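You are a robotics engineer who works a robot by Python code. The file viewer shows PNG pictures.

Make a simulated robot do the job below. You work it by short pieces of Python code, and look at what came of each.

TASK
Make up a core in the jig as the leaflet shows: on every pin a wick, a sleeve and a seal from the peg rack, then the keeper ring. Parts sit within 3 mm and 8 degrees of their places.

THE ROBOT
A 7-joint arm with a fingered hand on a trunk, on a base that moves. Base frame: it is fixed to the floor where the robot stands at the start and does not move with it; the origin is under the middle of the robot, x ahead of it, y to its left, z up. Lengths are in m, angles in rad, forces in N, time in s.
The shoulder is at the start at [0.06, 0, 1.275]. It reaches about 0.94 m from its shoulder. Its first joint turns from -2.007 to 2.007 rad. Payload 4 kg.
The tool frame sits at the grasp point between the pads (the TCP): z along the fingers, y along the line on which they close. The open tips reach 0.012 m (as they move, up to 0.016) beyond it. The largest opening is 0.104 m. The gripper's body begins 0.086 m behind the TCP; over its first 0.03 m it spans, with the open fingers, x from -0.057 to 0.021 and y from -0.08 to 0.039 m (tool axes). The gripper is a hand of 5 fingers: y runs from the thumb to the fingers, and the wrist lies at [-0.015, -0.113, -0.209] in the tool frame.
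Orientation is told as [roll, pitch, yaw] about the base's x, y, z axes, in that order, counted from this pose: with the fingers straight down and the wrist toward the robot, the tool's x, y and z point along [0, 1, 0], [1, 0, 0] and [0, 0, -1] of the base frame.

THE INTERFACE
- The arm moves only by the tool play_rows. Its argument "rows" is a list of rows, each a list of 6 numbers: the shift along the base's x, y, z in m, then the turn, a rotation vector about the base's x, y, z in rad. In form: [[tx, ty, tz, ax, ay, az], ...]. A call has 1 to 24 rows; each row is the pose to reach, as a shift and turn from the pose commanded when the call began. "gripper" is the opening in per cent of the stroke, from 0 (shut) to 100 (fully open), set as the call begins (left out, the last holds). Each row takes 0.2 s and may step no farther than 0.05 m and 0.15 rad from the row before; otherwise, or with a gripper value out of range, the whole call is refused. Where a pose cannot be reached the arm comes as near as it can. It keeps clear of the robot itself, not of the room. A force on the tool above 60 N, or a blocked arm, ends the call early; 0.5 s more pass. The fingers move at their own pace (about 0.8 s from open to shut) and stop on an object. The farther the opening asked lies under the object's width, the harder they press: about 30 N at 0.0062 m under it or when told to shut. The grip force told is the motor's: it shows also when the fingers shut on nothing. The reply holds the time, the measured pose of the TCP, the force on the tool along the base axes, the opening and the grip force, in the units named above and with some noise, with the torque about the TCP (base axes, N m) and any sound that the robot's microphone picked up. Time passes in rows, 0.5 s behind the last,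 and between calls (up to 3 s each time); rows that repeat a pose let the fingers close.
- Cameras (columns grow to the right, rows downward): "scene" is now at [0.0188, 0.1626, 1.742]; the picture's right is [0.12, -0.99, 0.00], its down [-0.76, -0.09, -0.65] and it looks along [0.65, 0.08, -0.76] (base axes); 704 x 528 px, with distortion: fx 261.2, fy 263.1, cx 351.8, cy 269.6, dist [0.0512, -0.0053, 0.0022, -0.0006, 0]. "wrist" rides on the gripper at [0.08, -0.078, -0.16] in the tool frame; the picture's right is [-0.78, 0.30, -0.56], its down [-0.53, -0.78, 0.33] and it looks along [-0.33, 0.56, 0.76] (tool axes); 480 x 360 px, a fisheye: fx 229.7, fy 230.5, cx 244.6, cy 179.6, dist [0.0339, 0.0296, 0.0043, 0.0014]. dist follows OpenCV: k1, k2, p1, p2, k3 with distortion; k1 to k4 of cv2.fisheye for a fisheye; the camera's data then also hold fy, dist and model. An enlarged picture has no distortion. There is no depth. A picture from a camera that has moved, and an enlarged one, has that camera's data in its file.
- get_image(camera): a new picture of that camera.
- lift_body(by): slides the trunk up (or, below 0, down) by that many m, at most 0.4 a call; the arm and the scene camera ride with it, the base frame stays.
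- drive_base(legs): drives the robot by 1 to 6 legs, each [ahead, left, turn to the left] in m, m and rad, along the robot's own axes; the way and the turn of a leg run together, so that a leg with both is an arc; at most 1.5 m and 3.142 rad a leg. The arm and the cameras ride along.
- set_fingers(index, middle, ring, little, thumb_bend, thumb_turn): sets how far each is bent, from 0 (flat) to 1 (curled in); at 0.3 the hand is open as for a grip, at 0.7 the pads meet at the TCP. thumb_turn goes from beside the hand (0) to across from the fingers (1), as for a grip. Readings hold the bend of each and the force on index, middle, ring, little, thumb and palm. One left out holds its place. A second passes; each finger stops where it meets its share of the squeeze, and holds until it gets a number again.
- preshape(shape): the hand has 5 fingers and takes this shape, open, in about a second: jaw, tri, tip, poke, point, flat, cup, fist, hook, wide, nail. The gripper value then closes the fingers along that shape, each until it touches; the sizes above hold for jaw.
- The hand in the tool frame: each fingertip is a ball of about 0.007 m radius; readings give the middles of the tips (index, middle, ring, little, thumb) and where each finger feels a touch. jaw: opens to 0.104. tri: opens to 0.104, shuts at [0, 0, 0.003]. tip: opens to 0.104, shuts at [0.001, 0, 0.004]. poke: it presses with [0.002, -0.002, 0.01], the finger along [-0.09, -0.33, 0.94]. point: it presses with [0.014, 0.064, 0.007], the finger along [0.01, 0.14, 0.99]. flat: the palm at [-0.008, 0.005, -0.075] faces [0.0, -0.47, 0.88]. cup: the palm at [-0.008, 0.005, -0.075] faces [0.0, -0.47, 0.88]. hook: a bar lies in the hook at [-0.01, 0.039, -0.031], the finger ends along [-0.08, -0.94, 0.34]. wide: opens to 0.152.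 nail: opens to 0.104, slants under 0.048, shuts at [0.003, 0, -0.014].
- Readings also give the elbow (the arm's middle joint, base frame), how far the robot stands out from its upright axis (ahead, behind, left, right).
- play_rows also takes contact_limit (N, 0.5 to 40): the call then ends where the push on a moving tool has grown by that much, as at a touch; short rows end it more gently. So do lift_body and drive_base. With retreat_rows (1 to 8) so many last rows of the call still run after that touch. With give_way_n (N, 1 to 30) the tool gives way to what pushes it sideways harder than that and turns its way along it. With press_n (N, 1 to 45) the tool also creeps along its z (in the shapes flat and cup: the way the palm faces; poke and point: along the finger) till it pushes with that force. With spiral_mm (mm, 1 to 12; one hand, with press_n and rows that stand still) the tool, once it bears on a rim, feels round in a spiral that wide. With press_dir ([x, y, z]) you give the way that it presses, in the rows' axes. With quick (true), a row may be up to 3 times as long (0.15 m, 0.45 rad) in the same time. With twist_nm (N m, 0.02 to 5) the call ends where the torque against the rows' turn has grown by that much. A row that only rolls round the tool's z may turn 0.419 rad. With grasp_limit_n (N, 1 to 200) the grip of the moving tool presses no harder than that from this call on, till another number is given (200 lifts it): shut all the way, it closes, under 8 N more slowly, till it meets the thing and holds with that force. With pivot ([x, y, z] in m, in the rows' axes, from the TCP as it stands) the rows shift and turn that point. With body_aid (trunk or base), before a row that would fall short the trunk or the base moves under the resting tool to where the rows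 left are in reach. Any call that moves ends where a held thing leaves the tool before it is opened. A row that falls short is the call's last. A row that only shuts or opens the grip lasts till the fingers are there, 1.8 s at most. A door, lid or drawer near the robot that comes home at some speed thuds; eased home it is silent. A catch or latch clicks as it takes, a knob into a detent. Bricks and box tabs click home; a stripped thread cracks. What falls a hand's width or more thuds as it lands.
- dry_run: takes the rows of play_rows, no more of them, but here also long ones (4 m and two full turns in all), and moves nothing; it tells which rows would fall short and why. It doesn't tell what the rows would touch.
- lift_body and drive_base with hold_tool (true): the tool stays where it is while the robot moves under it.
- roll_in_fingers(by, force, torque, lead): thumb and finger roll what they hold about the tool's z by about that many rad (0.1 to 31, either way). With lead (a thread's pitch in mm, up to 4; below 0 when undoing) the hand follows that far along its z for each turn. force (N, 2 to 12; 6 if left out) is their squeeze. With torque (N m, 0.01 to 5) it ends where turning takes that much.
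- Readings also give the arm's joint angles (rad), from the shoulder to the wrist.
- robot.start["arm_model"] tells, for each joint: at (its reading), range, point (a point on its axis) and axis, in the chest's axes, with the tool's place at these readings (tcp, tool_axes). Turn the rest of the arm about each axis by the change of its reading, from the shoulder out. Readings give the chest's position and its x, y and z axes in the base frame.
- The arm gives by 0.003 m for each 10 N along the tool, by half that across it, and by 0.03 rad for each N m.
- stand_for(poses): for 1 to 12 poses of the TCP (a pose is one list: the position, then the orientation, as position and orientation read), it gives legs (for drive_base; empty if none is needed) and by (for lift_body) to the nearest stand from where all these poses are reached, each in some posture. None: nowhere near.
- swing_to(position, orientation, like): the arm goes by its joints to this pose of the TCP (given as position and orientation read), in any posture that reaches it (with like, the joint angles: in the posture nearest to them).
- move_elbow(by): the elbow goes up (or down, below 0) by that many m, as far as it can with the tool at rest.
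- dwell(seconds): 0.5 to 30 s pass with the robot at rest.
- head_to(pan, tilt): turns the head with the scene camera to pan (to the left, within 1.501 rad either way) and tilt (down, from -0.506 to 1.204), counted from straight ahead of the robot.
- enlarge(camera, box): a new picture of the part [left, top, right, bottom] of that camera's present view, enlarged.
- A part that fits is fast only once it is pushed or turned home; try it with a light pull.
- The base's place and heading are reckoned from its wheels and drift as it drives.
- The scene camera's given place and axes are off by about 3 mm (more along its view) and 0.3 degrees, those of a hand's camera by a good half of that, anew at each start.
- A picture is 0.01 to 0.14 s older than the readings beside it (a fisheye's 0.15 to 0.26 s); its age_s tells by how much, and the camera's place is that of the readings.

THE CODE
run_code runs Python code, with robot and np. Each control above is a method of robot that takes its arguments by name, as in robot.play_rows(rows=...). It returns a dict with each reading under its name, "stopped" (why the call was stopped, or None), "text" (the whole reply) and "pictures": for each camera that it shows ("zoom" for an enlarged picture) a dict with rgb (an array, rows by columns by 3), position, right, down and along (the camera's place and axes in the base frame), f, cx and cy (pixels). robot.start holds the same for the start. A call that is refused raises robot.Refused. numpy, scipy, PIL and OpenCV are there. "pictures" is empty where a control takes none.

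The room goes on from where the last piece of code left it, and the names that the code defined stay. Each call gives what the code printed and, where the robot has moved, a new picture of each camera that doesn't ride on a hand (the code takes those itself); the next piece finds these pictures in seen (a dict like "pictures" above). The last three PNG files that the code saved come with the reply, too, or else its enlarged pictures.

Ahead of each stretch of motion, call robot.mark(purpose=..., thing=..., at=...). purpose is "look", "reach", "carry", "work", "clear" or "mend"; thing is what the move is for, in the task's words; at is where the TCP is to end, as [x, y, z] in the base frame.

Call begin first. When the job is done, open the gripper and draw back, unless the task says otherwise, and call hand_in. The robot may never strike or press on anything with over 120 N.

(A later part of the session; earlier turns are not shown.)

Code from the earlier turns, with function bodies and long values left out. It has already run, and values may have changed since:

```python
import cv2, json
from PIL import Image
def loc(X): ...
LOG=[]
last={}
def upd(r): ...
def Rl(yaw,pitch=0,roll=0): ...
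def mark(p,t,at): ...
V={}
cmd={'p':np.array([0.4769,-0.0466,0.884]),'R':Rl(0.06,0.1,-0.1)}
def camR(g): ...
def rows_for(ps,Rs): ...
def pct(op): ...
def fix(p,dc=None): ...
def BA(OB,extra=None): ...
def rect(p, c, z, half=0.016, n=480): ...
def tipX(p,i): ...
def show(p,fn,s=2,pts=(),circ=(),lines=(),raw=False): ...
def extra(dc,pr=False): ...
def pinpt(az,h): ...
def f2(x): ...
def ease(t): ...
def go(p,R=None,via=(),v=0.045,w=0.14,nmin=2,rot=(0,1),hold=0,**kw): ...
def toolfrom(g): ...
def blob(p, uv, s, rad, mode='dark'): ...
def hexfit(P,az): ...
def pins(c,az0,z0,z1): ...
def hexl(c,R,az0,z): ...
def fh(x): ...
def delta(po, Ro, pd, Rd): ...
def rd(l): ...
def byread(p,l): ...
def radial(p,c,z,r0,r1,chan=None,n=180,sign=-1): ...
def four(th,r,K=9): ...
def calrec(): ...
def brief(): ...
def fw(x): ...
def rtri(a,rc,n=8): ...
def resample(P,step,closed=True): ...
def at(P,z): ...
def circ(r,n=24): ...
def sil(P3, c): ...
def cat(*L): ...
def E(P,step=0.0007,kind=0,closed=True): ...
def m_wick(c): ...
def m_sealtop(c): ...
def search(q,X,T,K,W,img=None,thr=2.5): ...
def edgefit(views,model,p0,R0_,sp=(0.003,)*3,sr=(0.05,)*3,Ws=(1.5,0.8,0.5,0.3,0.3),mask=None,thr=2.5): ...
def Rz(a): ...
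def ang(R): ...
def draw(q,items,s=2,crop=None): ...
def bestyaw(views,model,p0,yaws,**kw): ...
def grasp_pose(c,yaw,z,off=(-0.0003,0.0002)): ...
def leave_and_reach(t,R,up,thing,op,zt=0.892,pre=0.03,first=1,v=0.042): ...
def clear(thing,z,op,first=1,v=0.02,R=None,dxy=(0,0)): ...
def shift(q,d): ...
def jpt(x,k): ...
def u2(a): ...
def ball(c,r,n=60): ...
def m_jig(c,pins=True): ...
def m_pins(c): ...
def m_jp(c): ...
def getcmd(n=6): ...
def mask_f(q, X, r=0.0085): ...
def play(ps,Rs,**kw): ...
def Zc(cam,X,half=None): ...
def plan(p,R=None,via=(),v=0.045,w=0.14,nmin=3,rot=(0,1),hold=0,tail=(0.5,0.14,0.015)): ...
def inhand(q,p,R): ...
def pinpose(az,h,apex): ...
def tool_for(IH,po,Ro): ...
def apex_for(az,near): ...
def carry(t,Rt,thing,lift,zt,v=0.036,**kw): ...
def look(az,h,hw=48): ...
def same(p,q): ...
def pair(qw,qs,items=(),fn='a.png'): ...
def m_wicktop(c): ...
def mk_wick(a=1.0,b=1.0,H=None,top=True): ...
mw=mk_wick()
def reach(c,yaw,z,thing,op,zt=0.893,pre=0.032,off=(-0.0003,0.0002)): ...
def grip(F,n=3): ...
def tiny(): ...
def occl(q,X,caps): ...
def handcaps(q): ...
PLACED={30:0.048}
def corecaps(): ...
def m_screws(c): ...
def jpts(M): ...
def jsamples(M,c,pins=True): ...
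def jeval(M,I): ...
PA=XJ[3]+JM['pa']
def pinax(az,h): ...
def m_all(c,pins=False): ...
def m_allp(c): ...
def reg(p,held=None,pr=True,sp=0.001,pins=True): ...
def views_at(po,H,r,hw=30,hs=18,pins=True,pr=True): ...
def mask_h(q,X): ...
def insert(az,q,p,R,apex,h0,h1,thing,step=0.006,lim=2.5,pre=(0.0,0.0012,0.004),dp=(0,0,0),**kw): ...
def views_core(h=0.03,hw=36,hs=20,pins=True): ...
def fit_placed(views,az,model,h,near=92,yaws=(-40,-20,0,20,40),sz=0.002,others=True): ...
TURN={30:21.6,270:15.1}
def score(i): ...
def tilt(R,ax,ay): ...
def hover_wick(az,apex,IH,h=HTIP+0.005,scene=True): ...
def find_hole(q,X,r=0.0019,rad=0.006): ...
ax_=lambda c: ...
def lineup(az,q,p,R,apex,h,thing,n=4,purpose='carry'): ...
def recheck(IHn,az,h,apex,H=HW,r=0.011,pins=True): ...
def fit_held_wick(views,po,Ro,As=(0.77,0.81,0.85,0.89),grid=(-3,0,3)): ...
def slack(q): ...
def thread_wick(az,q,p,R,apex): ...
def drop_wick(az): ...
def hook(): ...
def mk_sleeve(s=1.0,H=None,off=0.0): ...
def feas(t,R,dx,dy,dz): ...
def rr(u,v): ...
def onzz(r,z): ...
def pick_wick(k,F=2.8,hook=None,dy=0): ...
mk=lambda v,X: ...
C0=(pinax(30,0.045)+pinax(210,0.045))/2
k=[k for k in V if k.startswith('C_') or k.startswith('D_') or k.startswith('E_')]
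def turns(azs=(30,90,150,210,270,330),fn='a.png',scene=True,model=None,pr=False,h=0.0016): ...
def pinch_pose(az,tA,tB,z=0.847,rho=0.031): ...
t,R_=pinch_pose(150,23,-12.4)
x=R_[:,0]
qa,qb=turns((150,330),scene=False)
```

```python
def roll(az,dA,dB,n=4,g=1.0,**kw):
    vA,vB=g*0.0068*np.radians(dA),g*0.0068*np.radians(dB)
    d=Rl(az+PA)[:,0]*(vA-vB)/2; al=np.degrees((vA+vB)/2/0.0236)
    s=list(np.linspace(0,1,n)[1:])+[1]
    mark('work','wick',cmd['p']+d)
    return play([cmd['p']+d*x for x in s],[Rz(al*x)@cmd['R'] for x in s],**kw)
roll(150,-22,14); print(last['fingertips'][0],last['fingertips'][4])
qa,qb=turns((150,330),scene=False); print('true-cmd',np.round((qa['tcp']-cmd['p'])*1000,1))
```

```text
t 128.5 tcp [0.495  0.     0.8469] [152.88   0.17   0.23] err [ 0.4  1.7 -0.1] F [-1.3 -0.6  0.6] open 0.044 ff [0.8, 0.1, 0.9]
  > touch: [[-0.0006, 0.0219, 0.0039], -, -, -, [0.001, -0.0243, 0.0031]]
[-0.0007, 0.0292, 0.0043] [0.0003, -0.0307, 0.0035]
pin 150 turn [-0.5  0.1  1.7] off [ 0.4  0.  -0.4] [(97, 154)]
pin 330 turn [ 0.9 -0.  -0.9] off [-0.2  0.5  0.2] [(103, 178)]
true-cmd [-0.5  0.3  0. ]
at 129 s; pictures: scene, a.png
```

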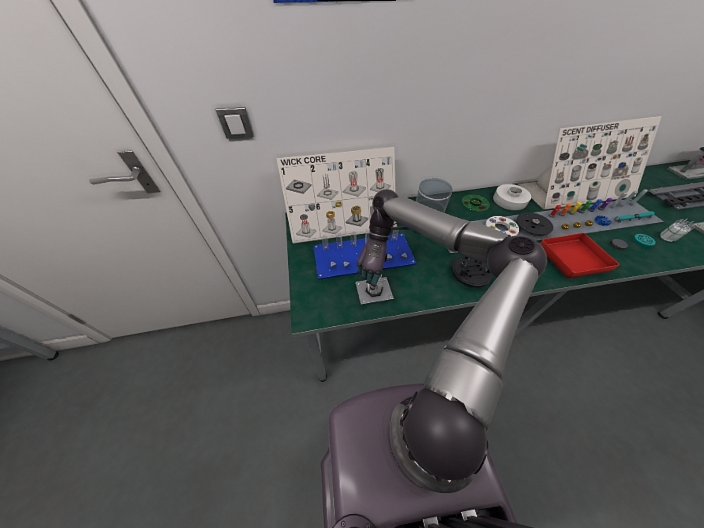

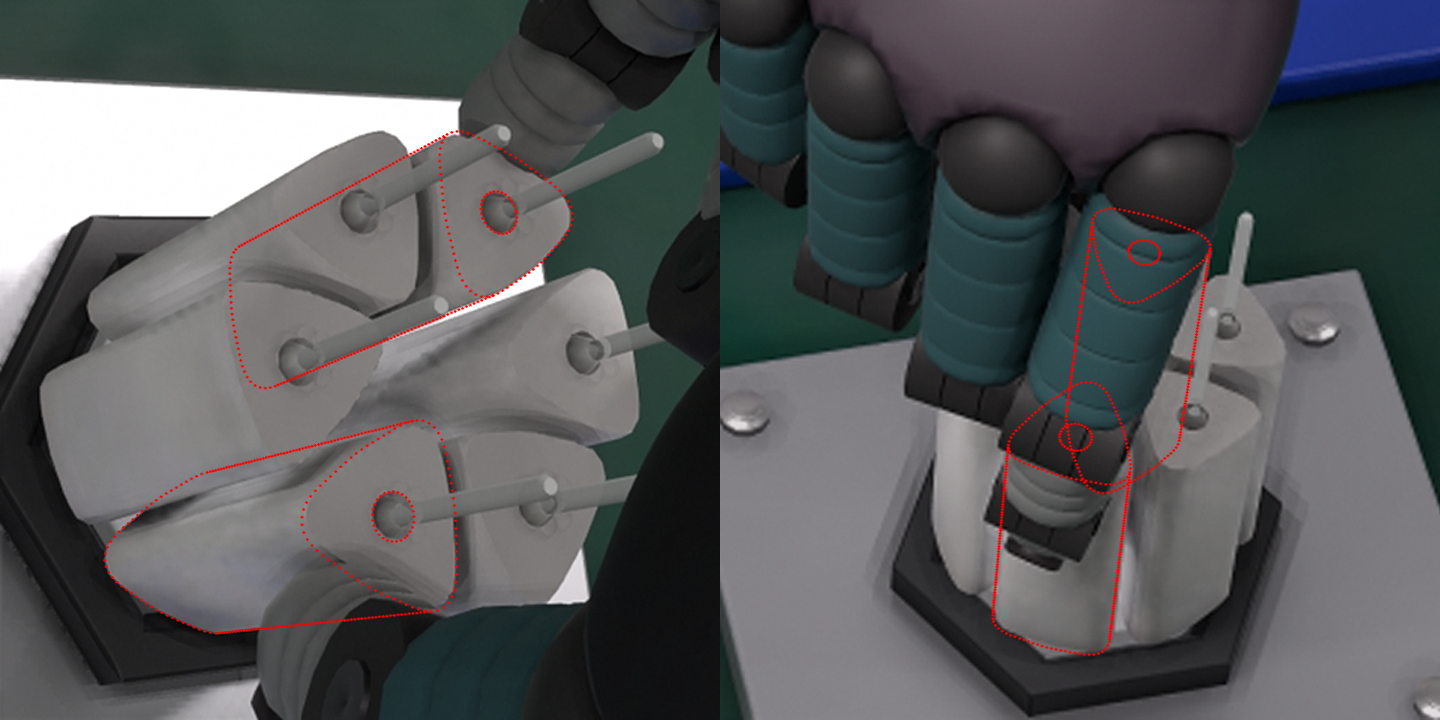

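```python
def next_pair(az,tA,tB):
    t,R_=pinch_pose(az,tA,tB); p0=cmd['p'].copy(); x=R_[:,0]
    ps,Rs=plan(t,R_,via=[p0+[0,0,0.005],t+x*0.001*np.sign(tA-tB)+[0,0,0.006]],rot=(0.08,0.85),w=0.149)
    mark('reach','wick',t); play([p0]+ps,[cmd['R']]+Rs,gripper=pct(0.060))
next_pair(90,2,15)
qa,qb=turns(); print('true-cmd',np.round((qa['tcp']-cmd['p'])*1000,1))
```

```text
t 132.0 tcp [ 0.4951 -0.0024  0.8466] [94.54  0.    0.23] err [-0.2 -1.  -0.4] F [ 0.5 -0.3  0.6] open 0.0609 ff [0.0, 0.1, 0.0]
pin 30 turn [-0.3  1.  20.1] off [ 0.5 -0.8 -0.4] [(101, 159), (79, 152)]
pin 90 turn [ 0.4 -0.1  3.8] off [-0.2  0.  -0.2] [(112, 155), (148, 219)]
pin 150 turn [-0.   0.2  3.5] off [ 0.2 -0.4 -0.2] [(145, 209), (205, 266)]
pin 210 turn [-0.2  0.1 -3.7] off [ 0.1 -0.1 -0.1] [(215, 266), (158, 267)]
pin 270 turn [-0.   0.7 14. ] off [ 0.2 -0.3 -0.1] [(165, 214), (126, 196)]
pin 330 turn [-0.2  0.3  0.7] off [-0.2 -0.3 -0.1] [(61, 95), (82, 176)]
true-cmd [-1.5  0.1  0.6]
at 132 s; pictures: scene, a.png
```

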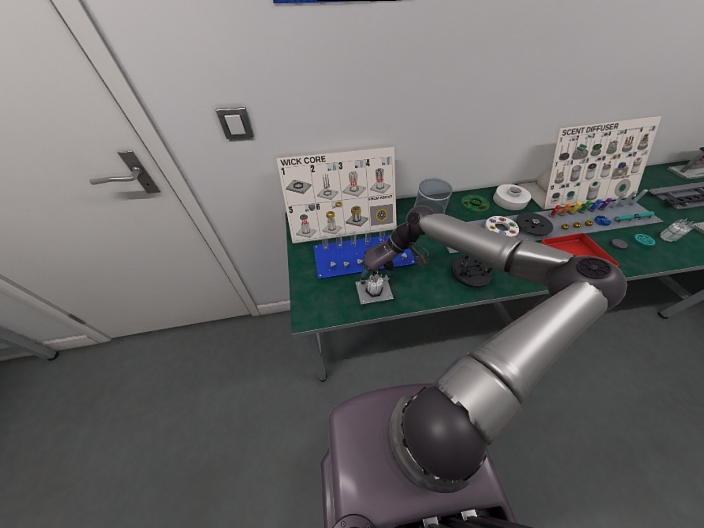

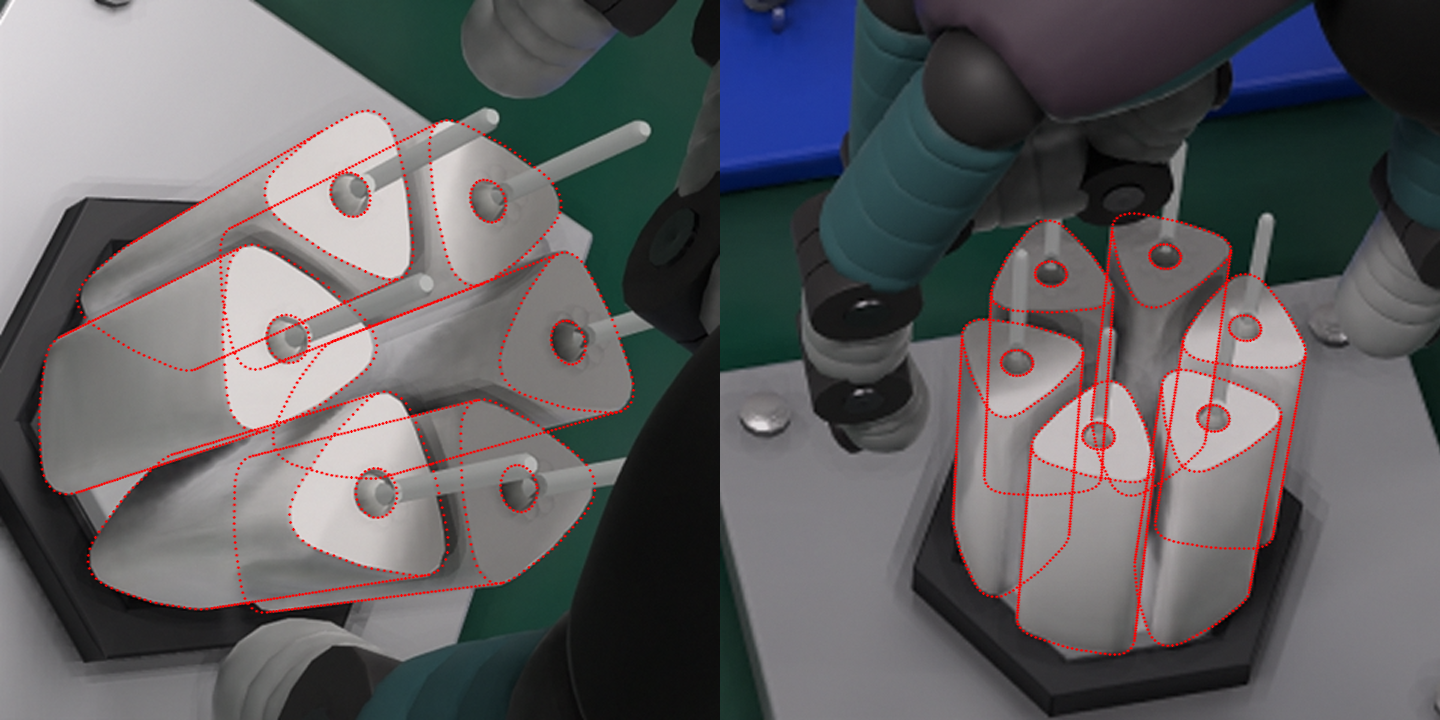

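```python
print('elbow',loc(last['elbow']),last['joint angles'])
mark('work','wick',cmd['p'])
play([cmd['p']]*2,[cmd['R']]*2,gripper=pct(0.040),grasp_limit_n=1)
qa,qb=turns((90,270))
roll(90,-TURN[90],-TURN[270],g=1.08)
qa,qb=turns((90,270)); print('true-cmd',np.round((qa['tcp']-cmd['p'])*1000,1))
```

```text
elbow [ 0.2331 -0.2946  1.1353] [1.056, 1.342, 1.367, 1.67, -0.723, 1.105, -1.302]
t 138.0 tcp [ 0.4952 -0.0017  0.8459] [94.65  0.17  0.29] err [-0.  -0.2 -1.1] F [-0.3  1.  -0.1] open 0.0456 ff [1.3, 0.0, 0.0]
  > touch: [[-0.0001, 0.0229, 0.0036], -, -, -, -]
pin 90 turn [-0.3  1.6  6.6] off [-0.7 -0.3 -0.2] [(97, 157), (52, 160)]
pin 270 turn [ 0.1  0.6 11.4] off [-0.1 -0.2 -0.2] [(108, 147), (119, 197)]
t 139.0 tcp [ 0.495  -0.0017  0.8464] [91.73  0.06  0.17] err [ 0.  -0.2 -0.6] F [ 0.5  1.1 -0.1] open 0.0456 ff [1.4, 0.0, 0.0]
  > touch: [[0.0002, 0.0231, 0.0036], -, -, -, -]
pin 90 turn [0.1 1.4 4.5] off [-0.4 -0.7  0.1] [(101, 157), (71, 166)]
pin 270 turn [0.1 0.6 4.1] off [-0.2 -0.2 -0.2] [(111, 149), (120, 198)]
true-cmd [-1.3  0.3 -0.2]
at 139 s; pictures: scene, a.png
```

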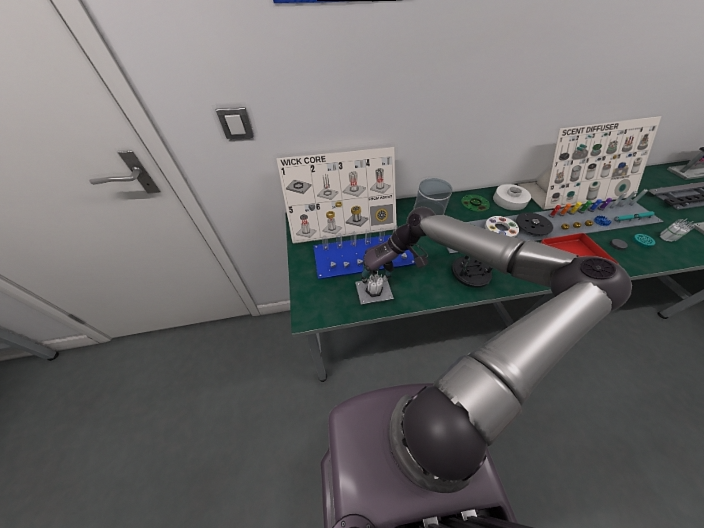

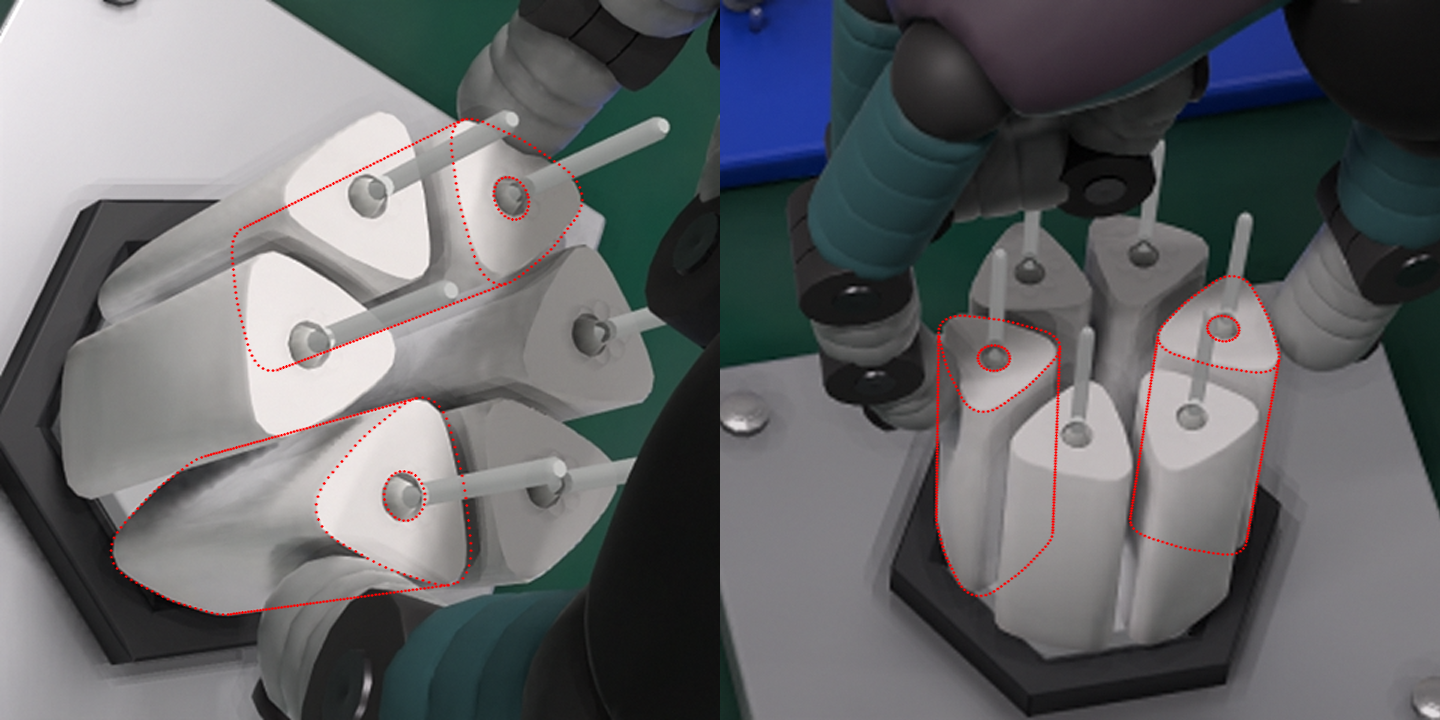

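```python
roll(90,-4.5,-4.1,n=3,g=1.4)
qa,qb=turns((90,270))
if abs(TURN[90])<4 and abs(TURN[270])<4.5:
    next_pair(30,20.5,-4)
    qa,qb=turns(scene=False); print('true-cmd',np.round((qa['tcp']-cmd['p'])*1000,1))
```

```text
t 139.8 tcp [ 0.4958 -0.0016  0.846 ] [90.07  0.11 -0.11] err [ 0.8 -0.1 -1. ] F [0.4 1.1 0.5] open 0.0456 ff [1.2, 0.1, 0.1]
  > touch: [[0.0007, 0.0232, 0.0037], -, -, -, -]
pin 90 turn [ -0.3   1.5 -16.6] off [-1.3 -0.4  0.6] [(86, 172), (53, 173)]
pin 270 turn [0.2 0.6 3.5] off [-0.2 -0.2 -0.2] [(106, 145), (114, 199)]
at 140 s; pictures: scene, a.png
```

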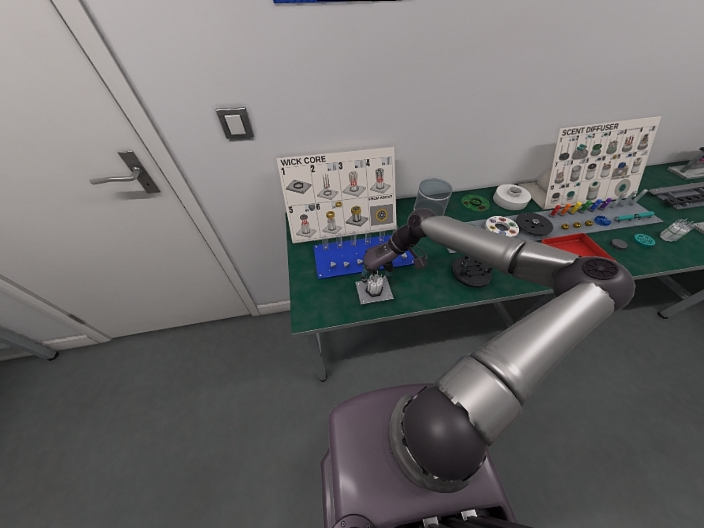

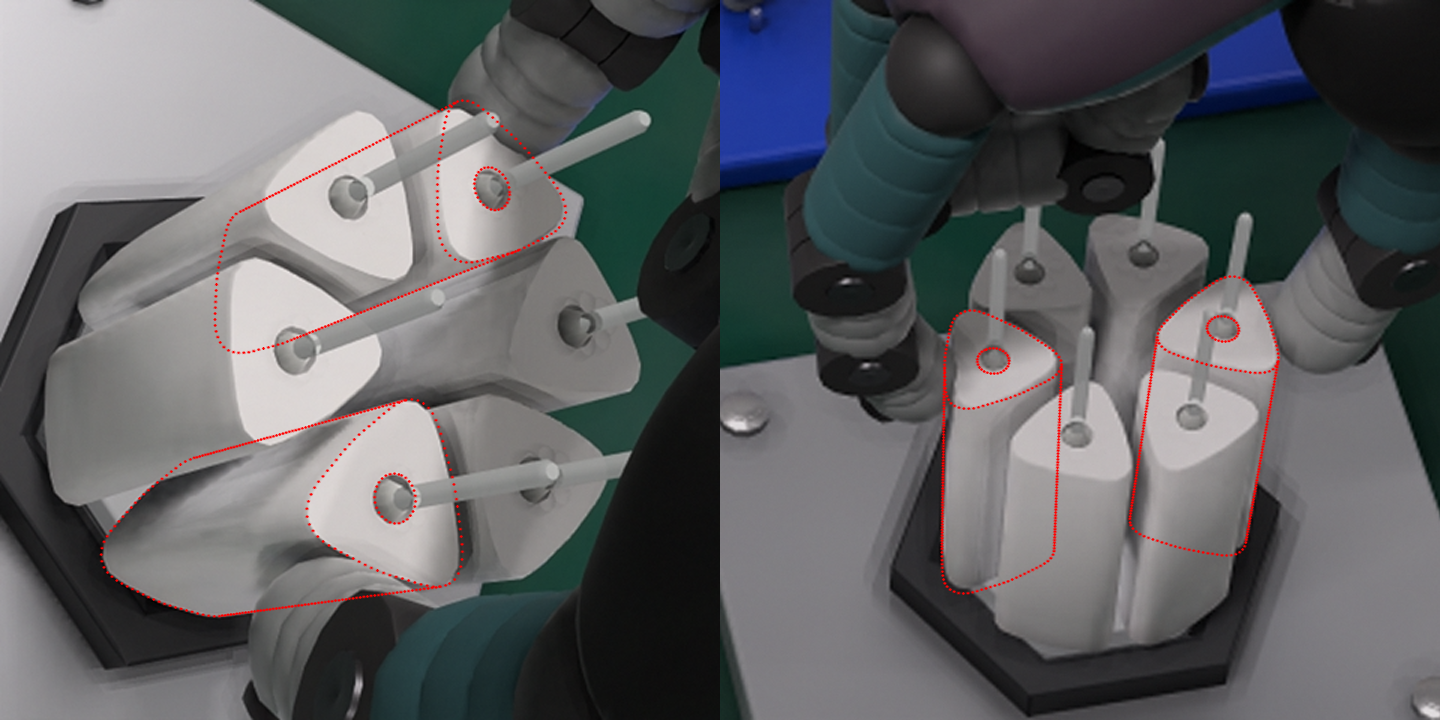

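```python
roll(90,15,-2,n=4,g=1.0); print(last['fingertips'][0],last['fingertips'][4])
qa,qb=turns((90,270)); print('true-cmd',np.round((qa['tcp']-cmd['p'])*1000,1))
```

```text
t 141.0 tcp [ 0.4947 -0.0019  0.8461] [91.85  0.17 -0.  ] err [ 0.7 -0.4 -0.9] F [-0.7  1.6  0.8] open 0.0455 ff [1.2, 0.1, 0.0]
  > touch: [[-0.0001, 0.0226, 0.0043], -, -, -, -]
[-0.0006, 0.0287, 0.0035] [-0.0008, -0.0323, 0.003]
pin 90 turn [-0.8  1.3  3. ] off [ 0.1 -0.7 -0.2] [(96, 156), (64, 167)]
pin 270 turn [0.2 0.5 5.3] off [ 0.1 -0.1 -0.3] [(116, 148), (120, 199)]
true-cmd [-0.4  0.2 -0.1]
at 141 s; pictures: scene, a.png
```

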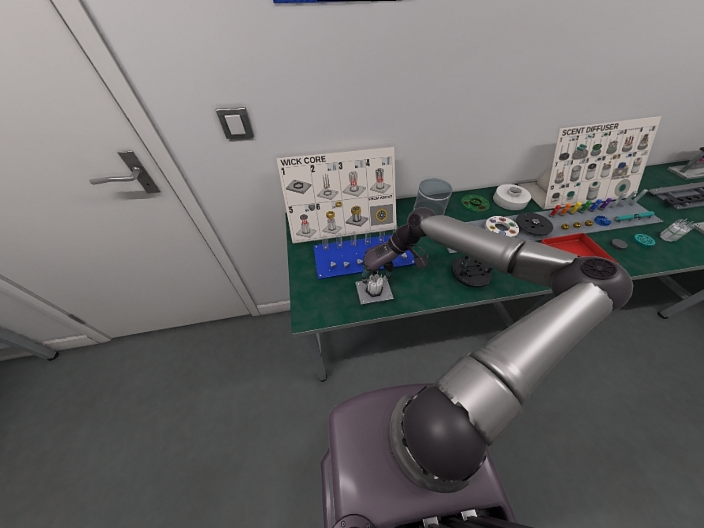

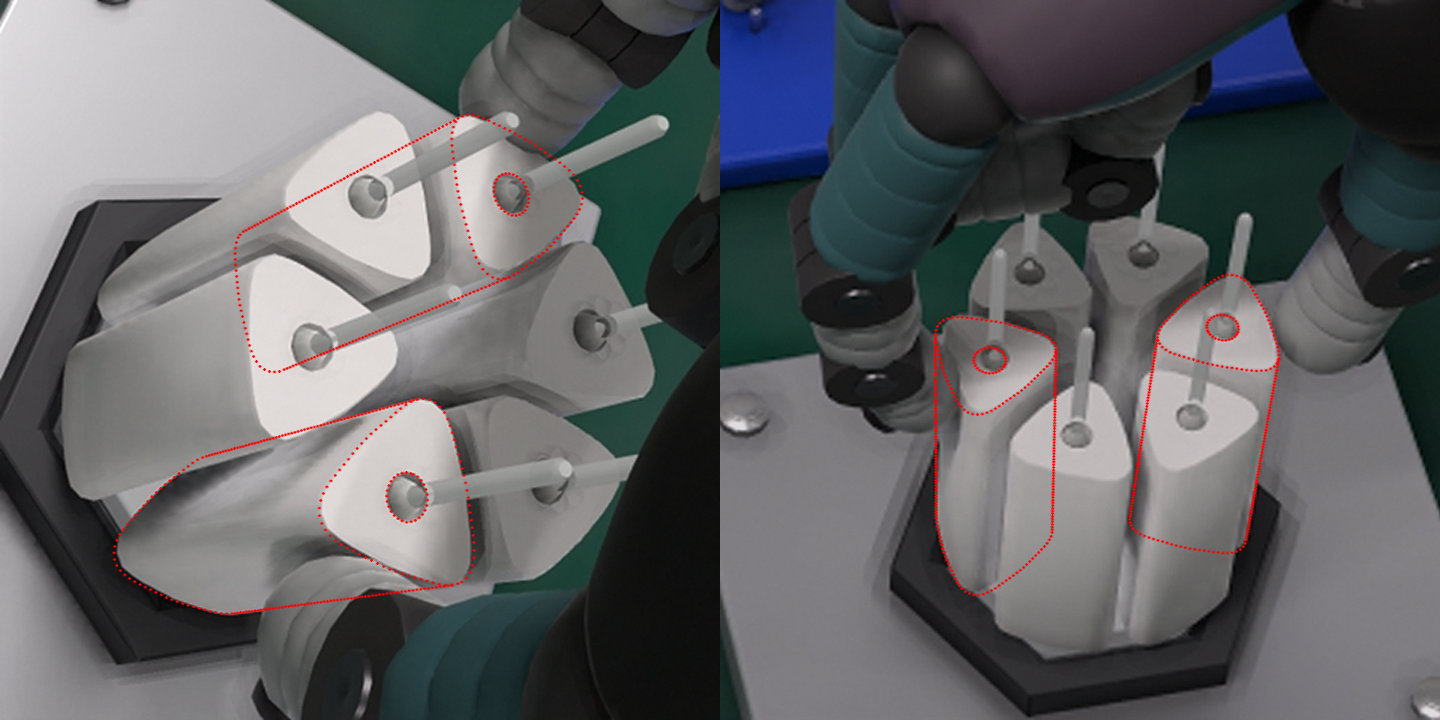

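```python
next_pair(30,20.5,-4)
qa,qb=turns(scene=False); print('true-cmd',np.round((qa['tcp']-cmd['p'])*1000,1),last['fingertips'][0],last['fingertips'][4])
print('core centre in tool',np.round(qa['R'].T@(C0-qa['tcp'])*1000,1),'elbow',loc(last['elbow']))
```

```text
t 144.5 tcp [0.4936 0.0001 0.8467] [34.55  0.17  0.06] err [-0.3  0.2 -0.3] F [ 0.4 -0.3 -0.1] open 0.058 ff [0.0, 0.1, 0.0]
pin 30 turn [-0.  -0.1 21.2] off [-0.3  0.  -0.3] [(127, 153)]
pin 90 turn [0.4 0.7 1.3] off [-0.4 -0.2 -0.5] [(186, 209)]
pin 150 turn [-0.3  0.1  4.4] off [ 0.4 -0.2 -0.3] [(230, 266)]
pin 210 turn [-0.4  0.3 -5.4] off [ 0.2 -0.1 -0.3] [(144, 250)]
pin 270 turn [-0.   0.5  1.5] off [-0.1 -0.1 -0.1] [(72, 96)]
pin 330 turn [-0.5  0.8 -1.7] off [-0.4 -0.7 -0.4] [(103, 156)]
true-cmd [0.3 0.2 0.5] [-0.0003, 0.0359, 0.0043] [-0.0001, -0.0381, 0.0034]
core centre in tool [-1.8 -0.5  4.2] elbow [ 0.1957 -0.2092  1.3015]
at 145 s; pictures: scene, a.png
```

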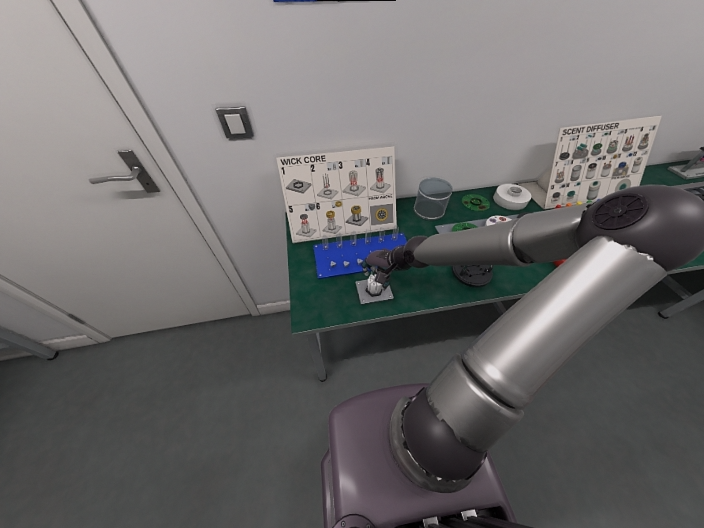

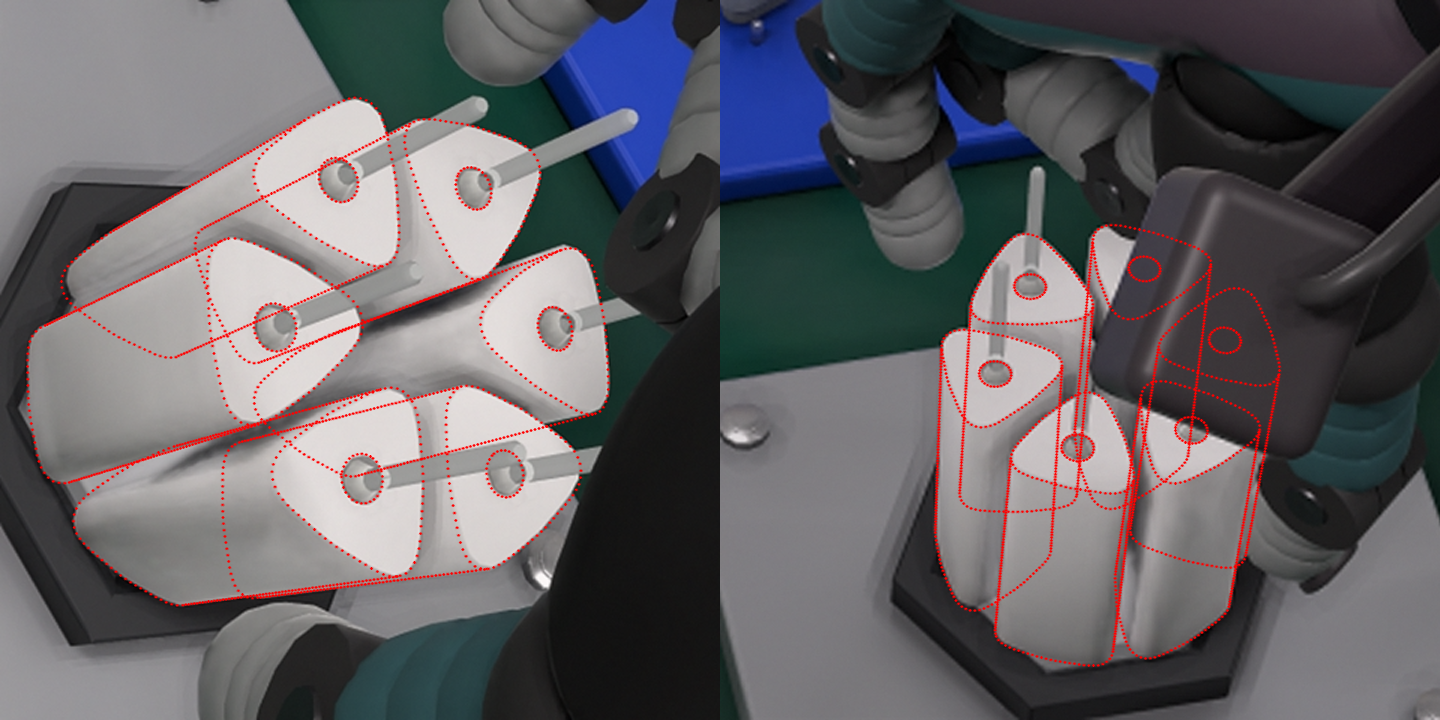

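```python
mark('work','wick',cmd['p'])
play([cmd['p']]*2,[cmd['R']]*2,gripper=pct(0.040),grasp_limit_n=1)
qa,qb=turns((30,210),scene=False)
roll(30,-TURN[30],-TURN[210],g=1.0)
qa,qb=turns((30,210),scene=False); print('true-cmd',np.round((qa['tcp']-cmd['p'])*1000,1))
```

```text
t 146.3 tcp [0.4933 0.0003 0.8467] [34.55  0.17  0.06] err [-0.5  0.3 -0.3] F [0.2 0.2 0.1] open 0.0432 ff [0.9, 0.0, 0.4]
  > touch: [[-0.002, 0.0226, 0.0047], -, -, -, [-0.0009, -0.0229, 0.0042]]
pin 30 turn [ -0.3  -0.5 -32.9] off [-0.1 -0.3  0. ] [(85, 168)]
pin 210 turn [ -0.2  -0.1 -11.7] off [ 0.2 -0.1 -0. ] [(145, 184)]
t 147.8 tcp [0.4928 0.0013 0.8465] [40.97  0.34  0.11] err [-0.4  0.2 -0.5] F [-0.7  0.6 -0.6] open 0.0419 ff [0.9, 0.1, 1.1]
  > touch: [[-0.0032, 0.023, 0.0039], -, -, -, [-0.0004, -0.023, 0.0041]]
pin 30 turn [-0.1  0.4 35.6] off [-0.1 -0.  -0.2] [(82, 159)]
pin 210 turn [-0.3 -0.1  5. ] off [ 0.1  0.  -0.2] [(139, 187)]
true-cmd [-0.5 -0.3 -0.7]
at 148 s; pictures: scene, a.png
```

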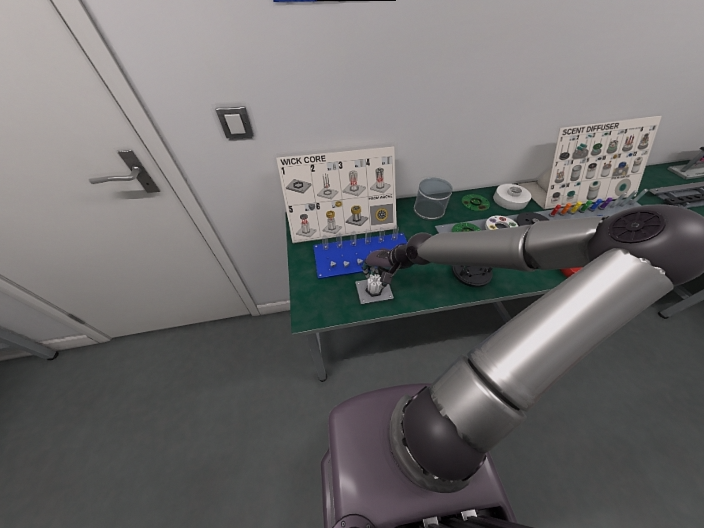

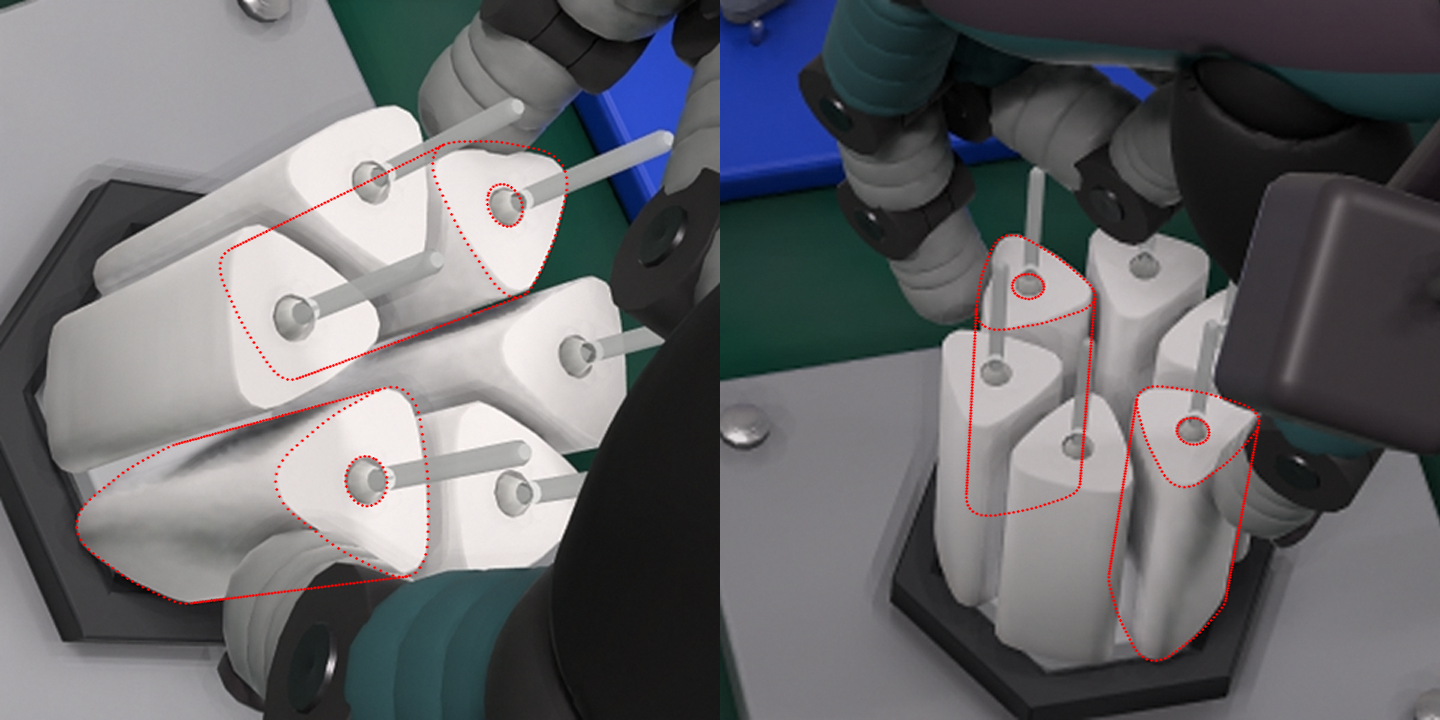

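```python
def turns(azs=(30,90,150,210,270,330),fn='a.png',scene=True,model=None,ys=(-15,0,15,28),h=0.0016,sr=0.15):
    qa,qb=views_core(h=0.04,hw=40); it=[]; model=model or mw
    for a in azs:
        pd,Rd=pinpose(a,h,apex_for(a,92))
        def mk(q,X): return occl(q,X,handcaps(q)+[(pinax(b,0.003),pinax(b,hh-0.003),0.0075) for b,hh in PLACED.items() if b!=a])
        out=[edgefit([qa,qb] if scene else [qa],model,pd,Rd@Rz(y),sp=(.0005,.0005,.0005),sr=(.02,.02,sr),Ws=(1.2,.8,.5,.3,.3),thr=1.5,mask=mk) for y in (ys[a] if isinstance(ys,dict) else ys)]
        p,R,i=max(out,key=lambda o:sum(x[0] for x in o[2]['in'])); TURN[a]=ang(Rd.T@R)[2]; it.append((model,p,R))
        print('pin',a,'turn',np.round(ang(Rd.T@R),1),'off',np.round((p-pd)*1000,1),i['in'],[round(ang(Rd.T@o[1])[2]) for o in out])
    pair(qa,qb,it,fn); return qa,qb
def roll(az,dA,dB,n=4,g=1.0,purpose='work',thing='wick',**kw):
    vA,vB=g*0.0068*np.radians(dA),g*0.0068*np.radians(dB)
    d=Rl(az+PA)[:,0]*(vA-vB)/2; al=np.degrees((vA+vB)/2/0.0236)
    s=list(np.linspace(0,1,n)[1:])+[1]
    mark(purpose,thing,cmd['p']+d)
    return play([cmd['p']+d*x for x in s],[Rz(al*x)@cmd['R'] for x in s],**kw)
roll(30,-42,-4,n=6,purpose='mend'); print(last['fingertips'][0],last['fingertips'][4])
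qa,qb=turns((30,210,90,330),ys=(-10,0,10,20)); print('true-cmd',np.round((qa['tcp']-cmd['p'])*1000,1))
```

```text
t 149.7 tcp [ 0.4942 -0.0017  0.8465] [34.55  0.11  0.06] err [-0.2 -0.8 -0.5] F [0.4 1.1 0.6] open 0.0413 ff [4.5, 0.0, 3.1]
  > touch: [[-0.0001, 0.0238, 0.0035], -, -, -, [0.001, -0.0224, 0.0046]]
[0.0, 0.0292, 0.0043] [-0.0002, -0.0279, 0.0034]
pin 30 turn [ 0.2 -0.3 -8.8] off [ 0.1  0.  -0.2] [(88, 164), (58, 154)] [-9, -5, 7, 11]
pin 210 turn [-0.6  0.2 -2.6] off [ 0.2 -0.3  0.1] [(115, 192), (43, 201)] [-3, 5, 5, 5]
pin 90 turn [-0.  -0.2  0.4] off [-0.1  0.   0.1] [(168, 210), (154, 218)] [0, 0, 0, 1]
pin 330 turn [0.2 0.1 2.3] off [-0.1  0.1 -0.3] [(117, 142), (48, 127)] [2, 2, 2, 22]
true-cmd [ 0.  -0.6 -0.5]
at 150 s; pictures: scene, a.png
```

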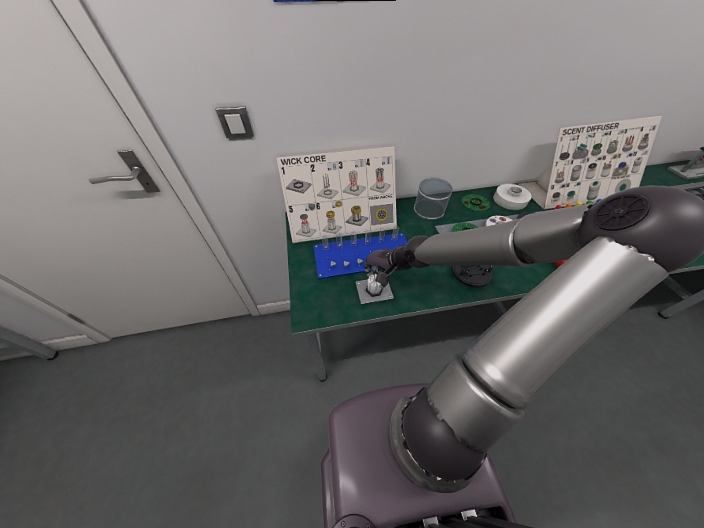

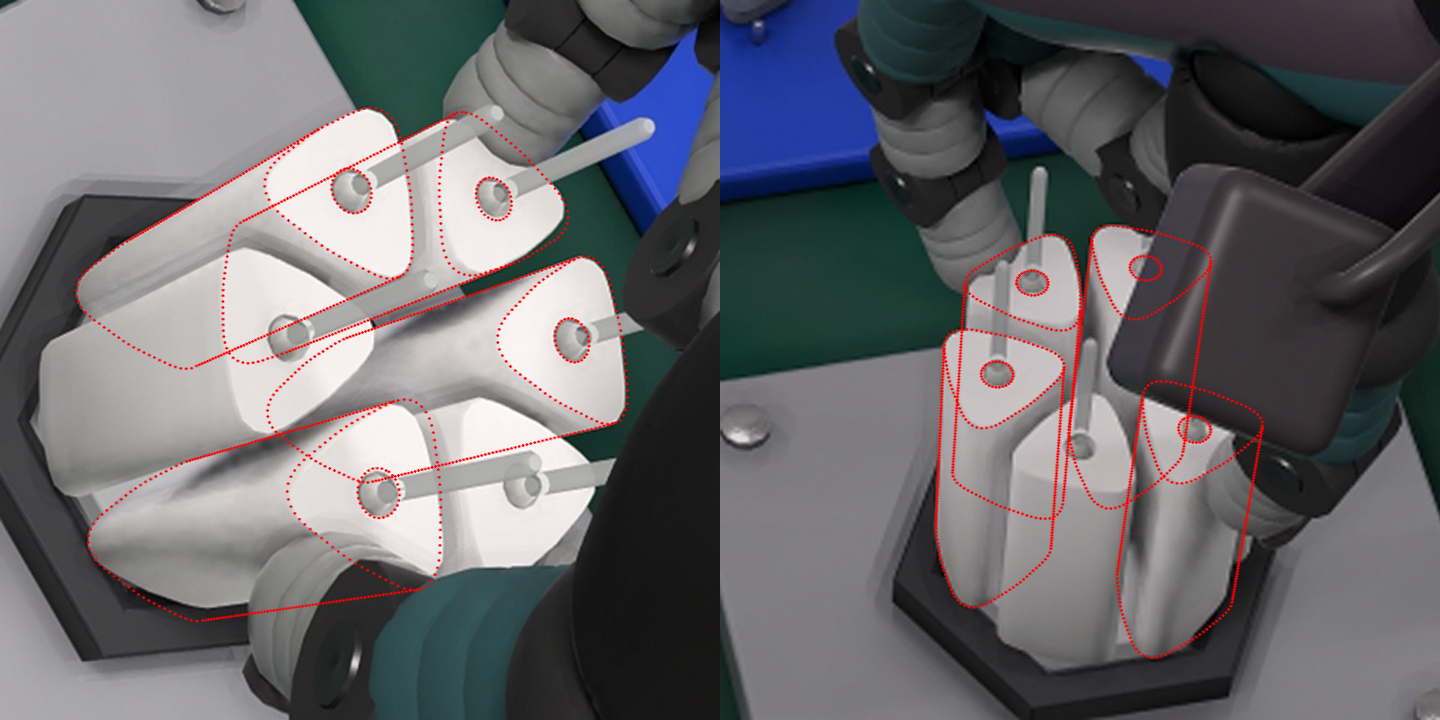

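```python
for a_ in (0.8,0.86,0.92):
    print(a_); qa,qb=turns((30,210),ys=(-10,-4,2,8),model=mk_wick(a_,1.0),fn='a.png' if a_==0.86 else 'c.png')
import os; os.remove('c.png')
Image.fromarray(cv2.resize(rect(qa,C0,0.8457,half=0.03,n=720),(900,900))).save('b.png')
```

```text
0.8
pin 30 turn [-0.1 -1.  -3. ] off [-0.1 -0.5 -0. ] [(81, 144), (27, 140)] [-21, -3, 6, 8]
pin 210 turn [-0.2  1.1  5.4] off [-0.5 -0.4  0. ] [(75, 179), (67, 192)] [-11, 5, 5, 6]
0.86
pin 30 turn [-0.2 -0.8 -3.2] off [-0.1 -0.2 -0.1] [(79, 148), (28, 146)] [-3, -3, 4, 8]
pin 210 turn [-0.1  0.9  5.6] off [-0.3  0.1  0. ] [(116, 185), (55, 198)] [2, 5, 6, 6]
0.92
pin 30 turn [-0.1 -0.6 -3.4] off [-0.1  0.  -0. ] [(94, 151), (36, 149)] [-3, -2, -2, -2]
pin 210 turn [-0.1 -0.2  4.8] off [0.2 0.1 0.1] [(121, 187), (90, 173)] [5, 5, 5, 5]
at 150 s; pictures: a.png, b.png
```

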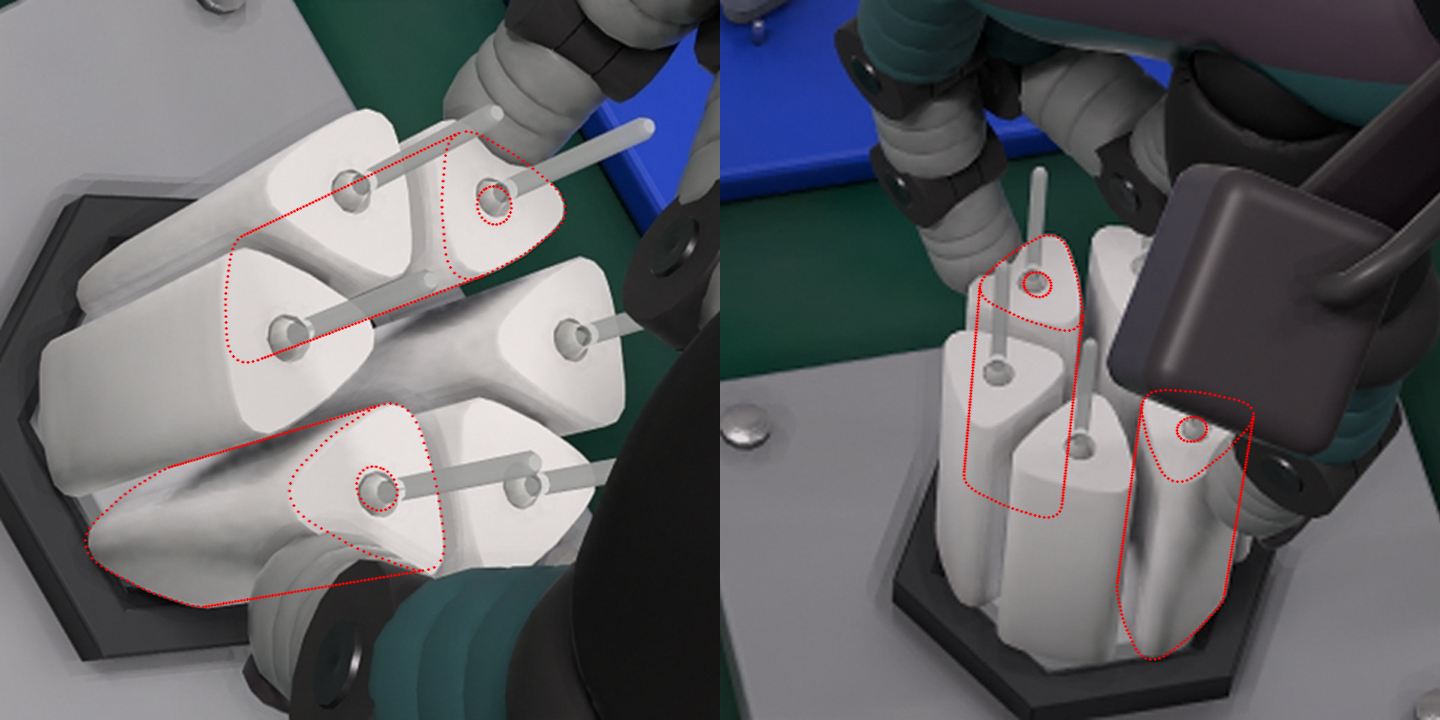

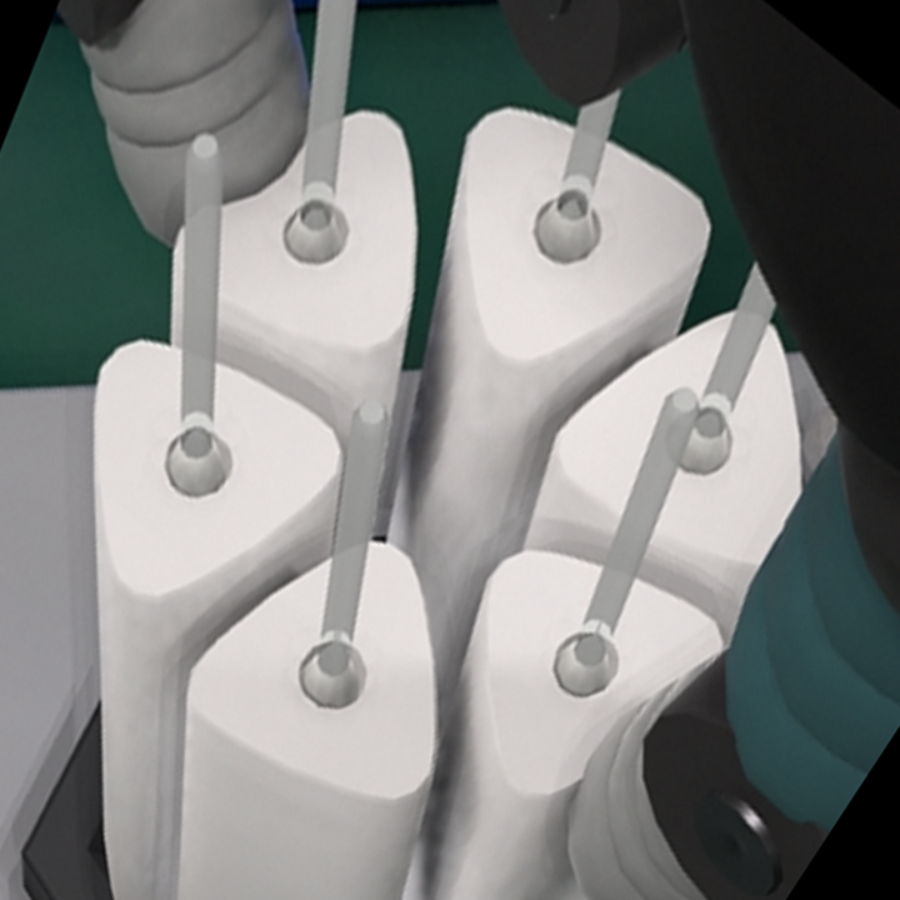

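```python
mark('clear','wick',cmd['p'])
play([cmd['p']]*2,[cmd['R']]*2,gripper=pct(0.058))
qa,qb=turns(ys=(-12,-4,4,12))
Image.fromarray(cv2.resize(rect(qa,C0,0.8457,half=0.03,n=720),(900,900))).save('b.png')
```

```text
t 150.9 tcp [ 0.494  -0.0019  0.8466] [34.38  0.11  0.  ] err [-0.4 -1.  -0.4] F [0.3 0.2 0.2] open 0.0578 ff [0.0, 0.1, 0.0]
pin 30 turn [ 0.2 -0.3 -0.4] off [-0.2  0.  -0.3] [(131, 154), (111, 154)] [0, 0, 0, 0]
pin 90 turn [ 0.1 -0.1  1. ] off [-0.1 -0.1 -0. ] [(171, 209), (183, 218)] [1, 1, 1, 1]
pin 150 turn [-0.2  0.   4.4] off [ 0.3 -0.2 -0.1] [(232, 265), (186, 266)] [4, 4, 4, 5]
pin 210 turn [ 0.1 -0.1  8. ] off [ 0.2  0.2 -0. ] [(184, 237), (135, 216)] [-16, 0, 8, 8]
pin 270 turn [-0.2  0.4  4. ] off [ 0.1 -0.1  0.1] [(94, 121), (10, 96)] [-18, 3, 4, 4]
pin 330 turn [0.5 0.5 2.3] off [-0.5 -0.  -0.5] [(153, 167), (64, 150)] [2, 2, 2, 2]
at 151 s; pictures: scene, a.png, b.png
```

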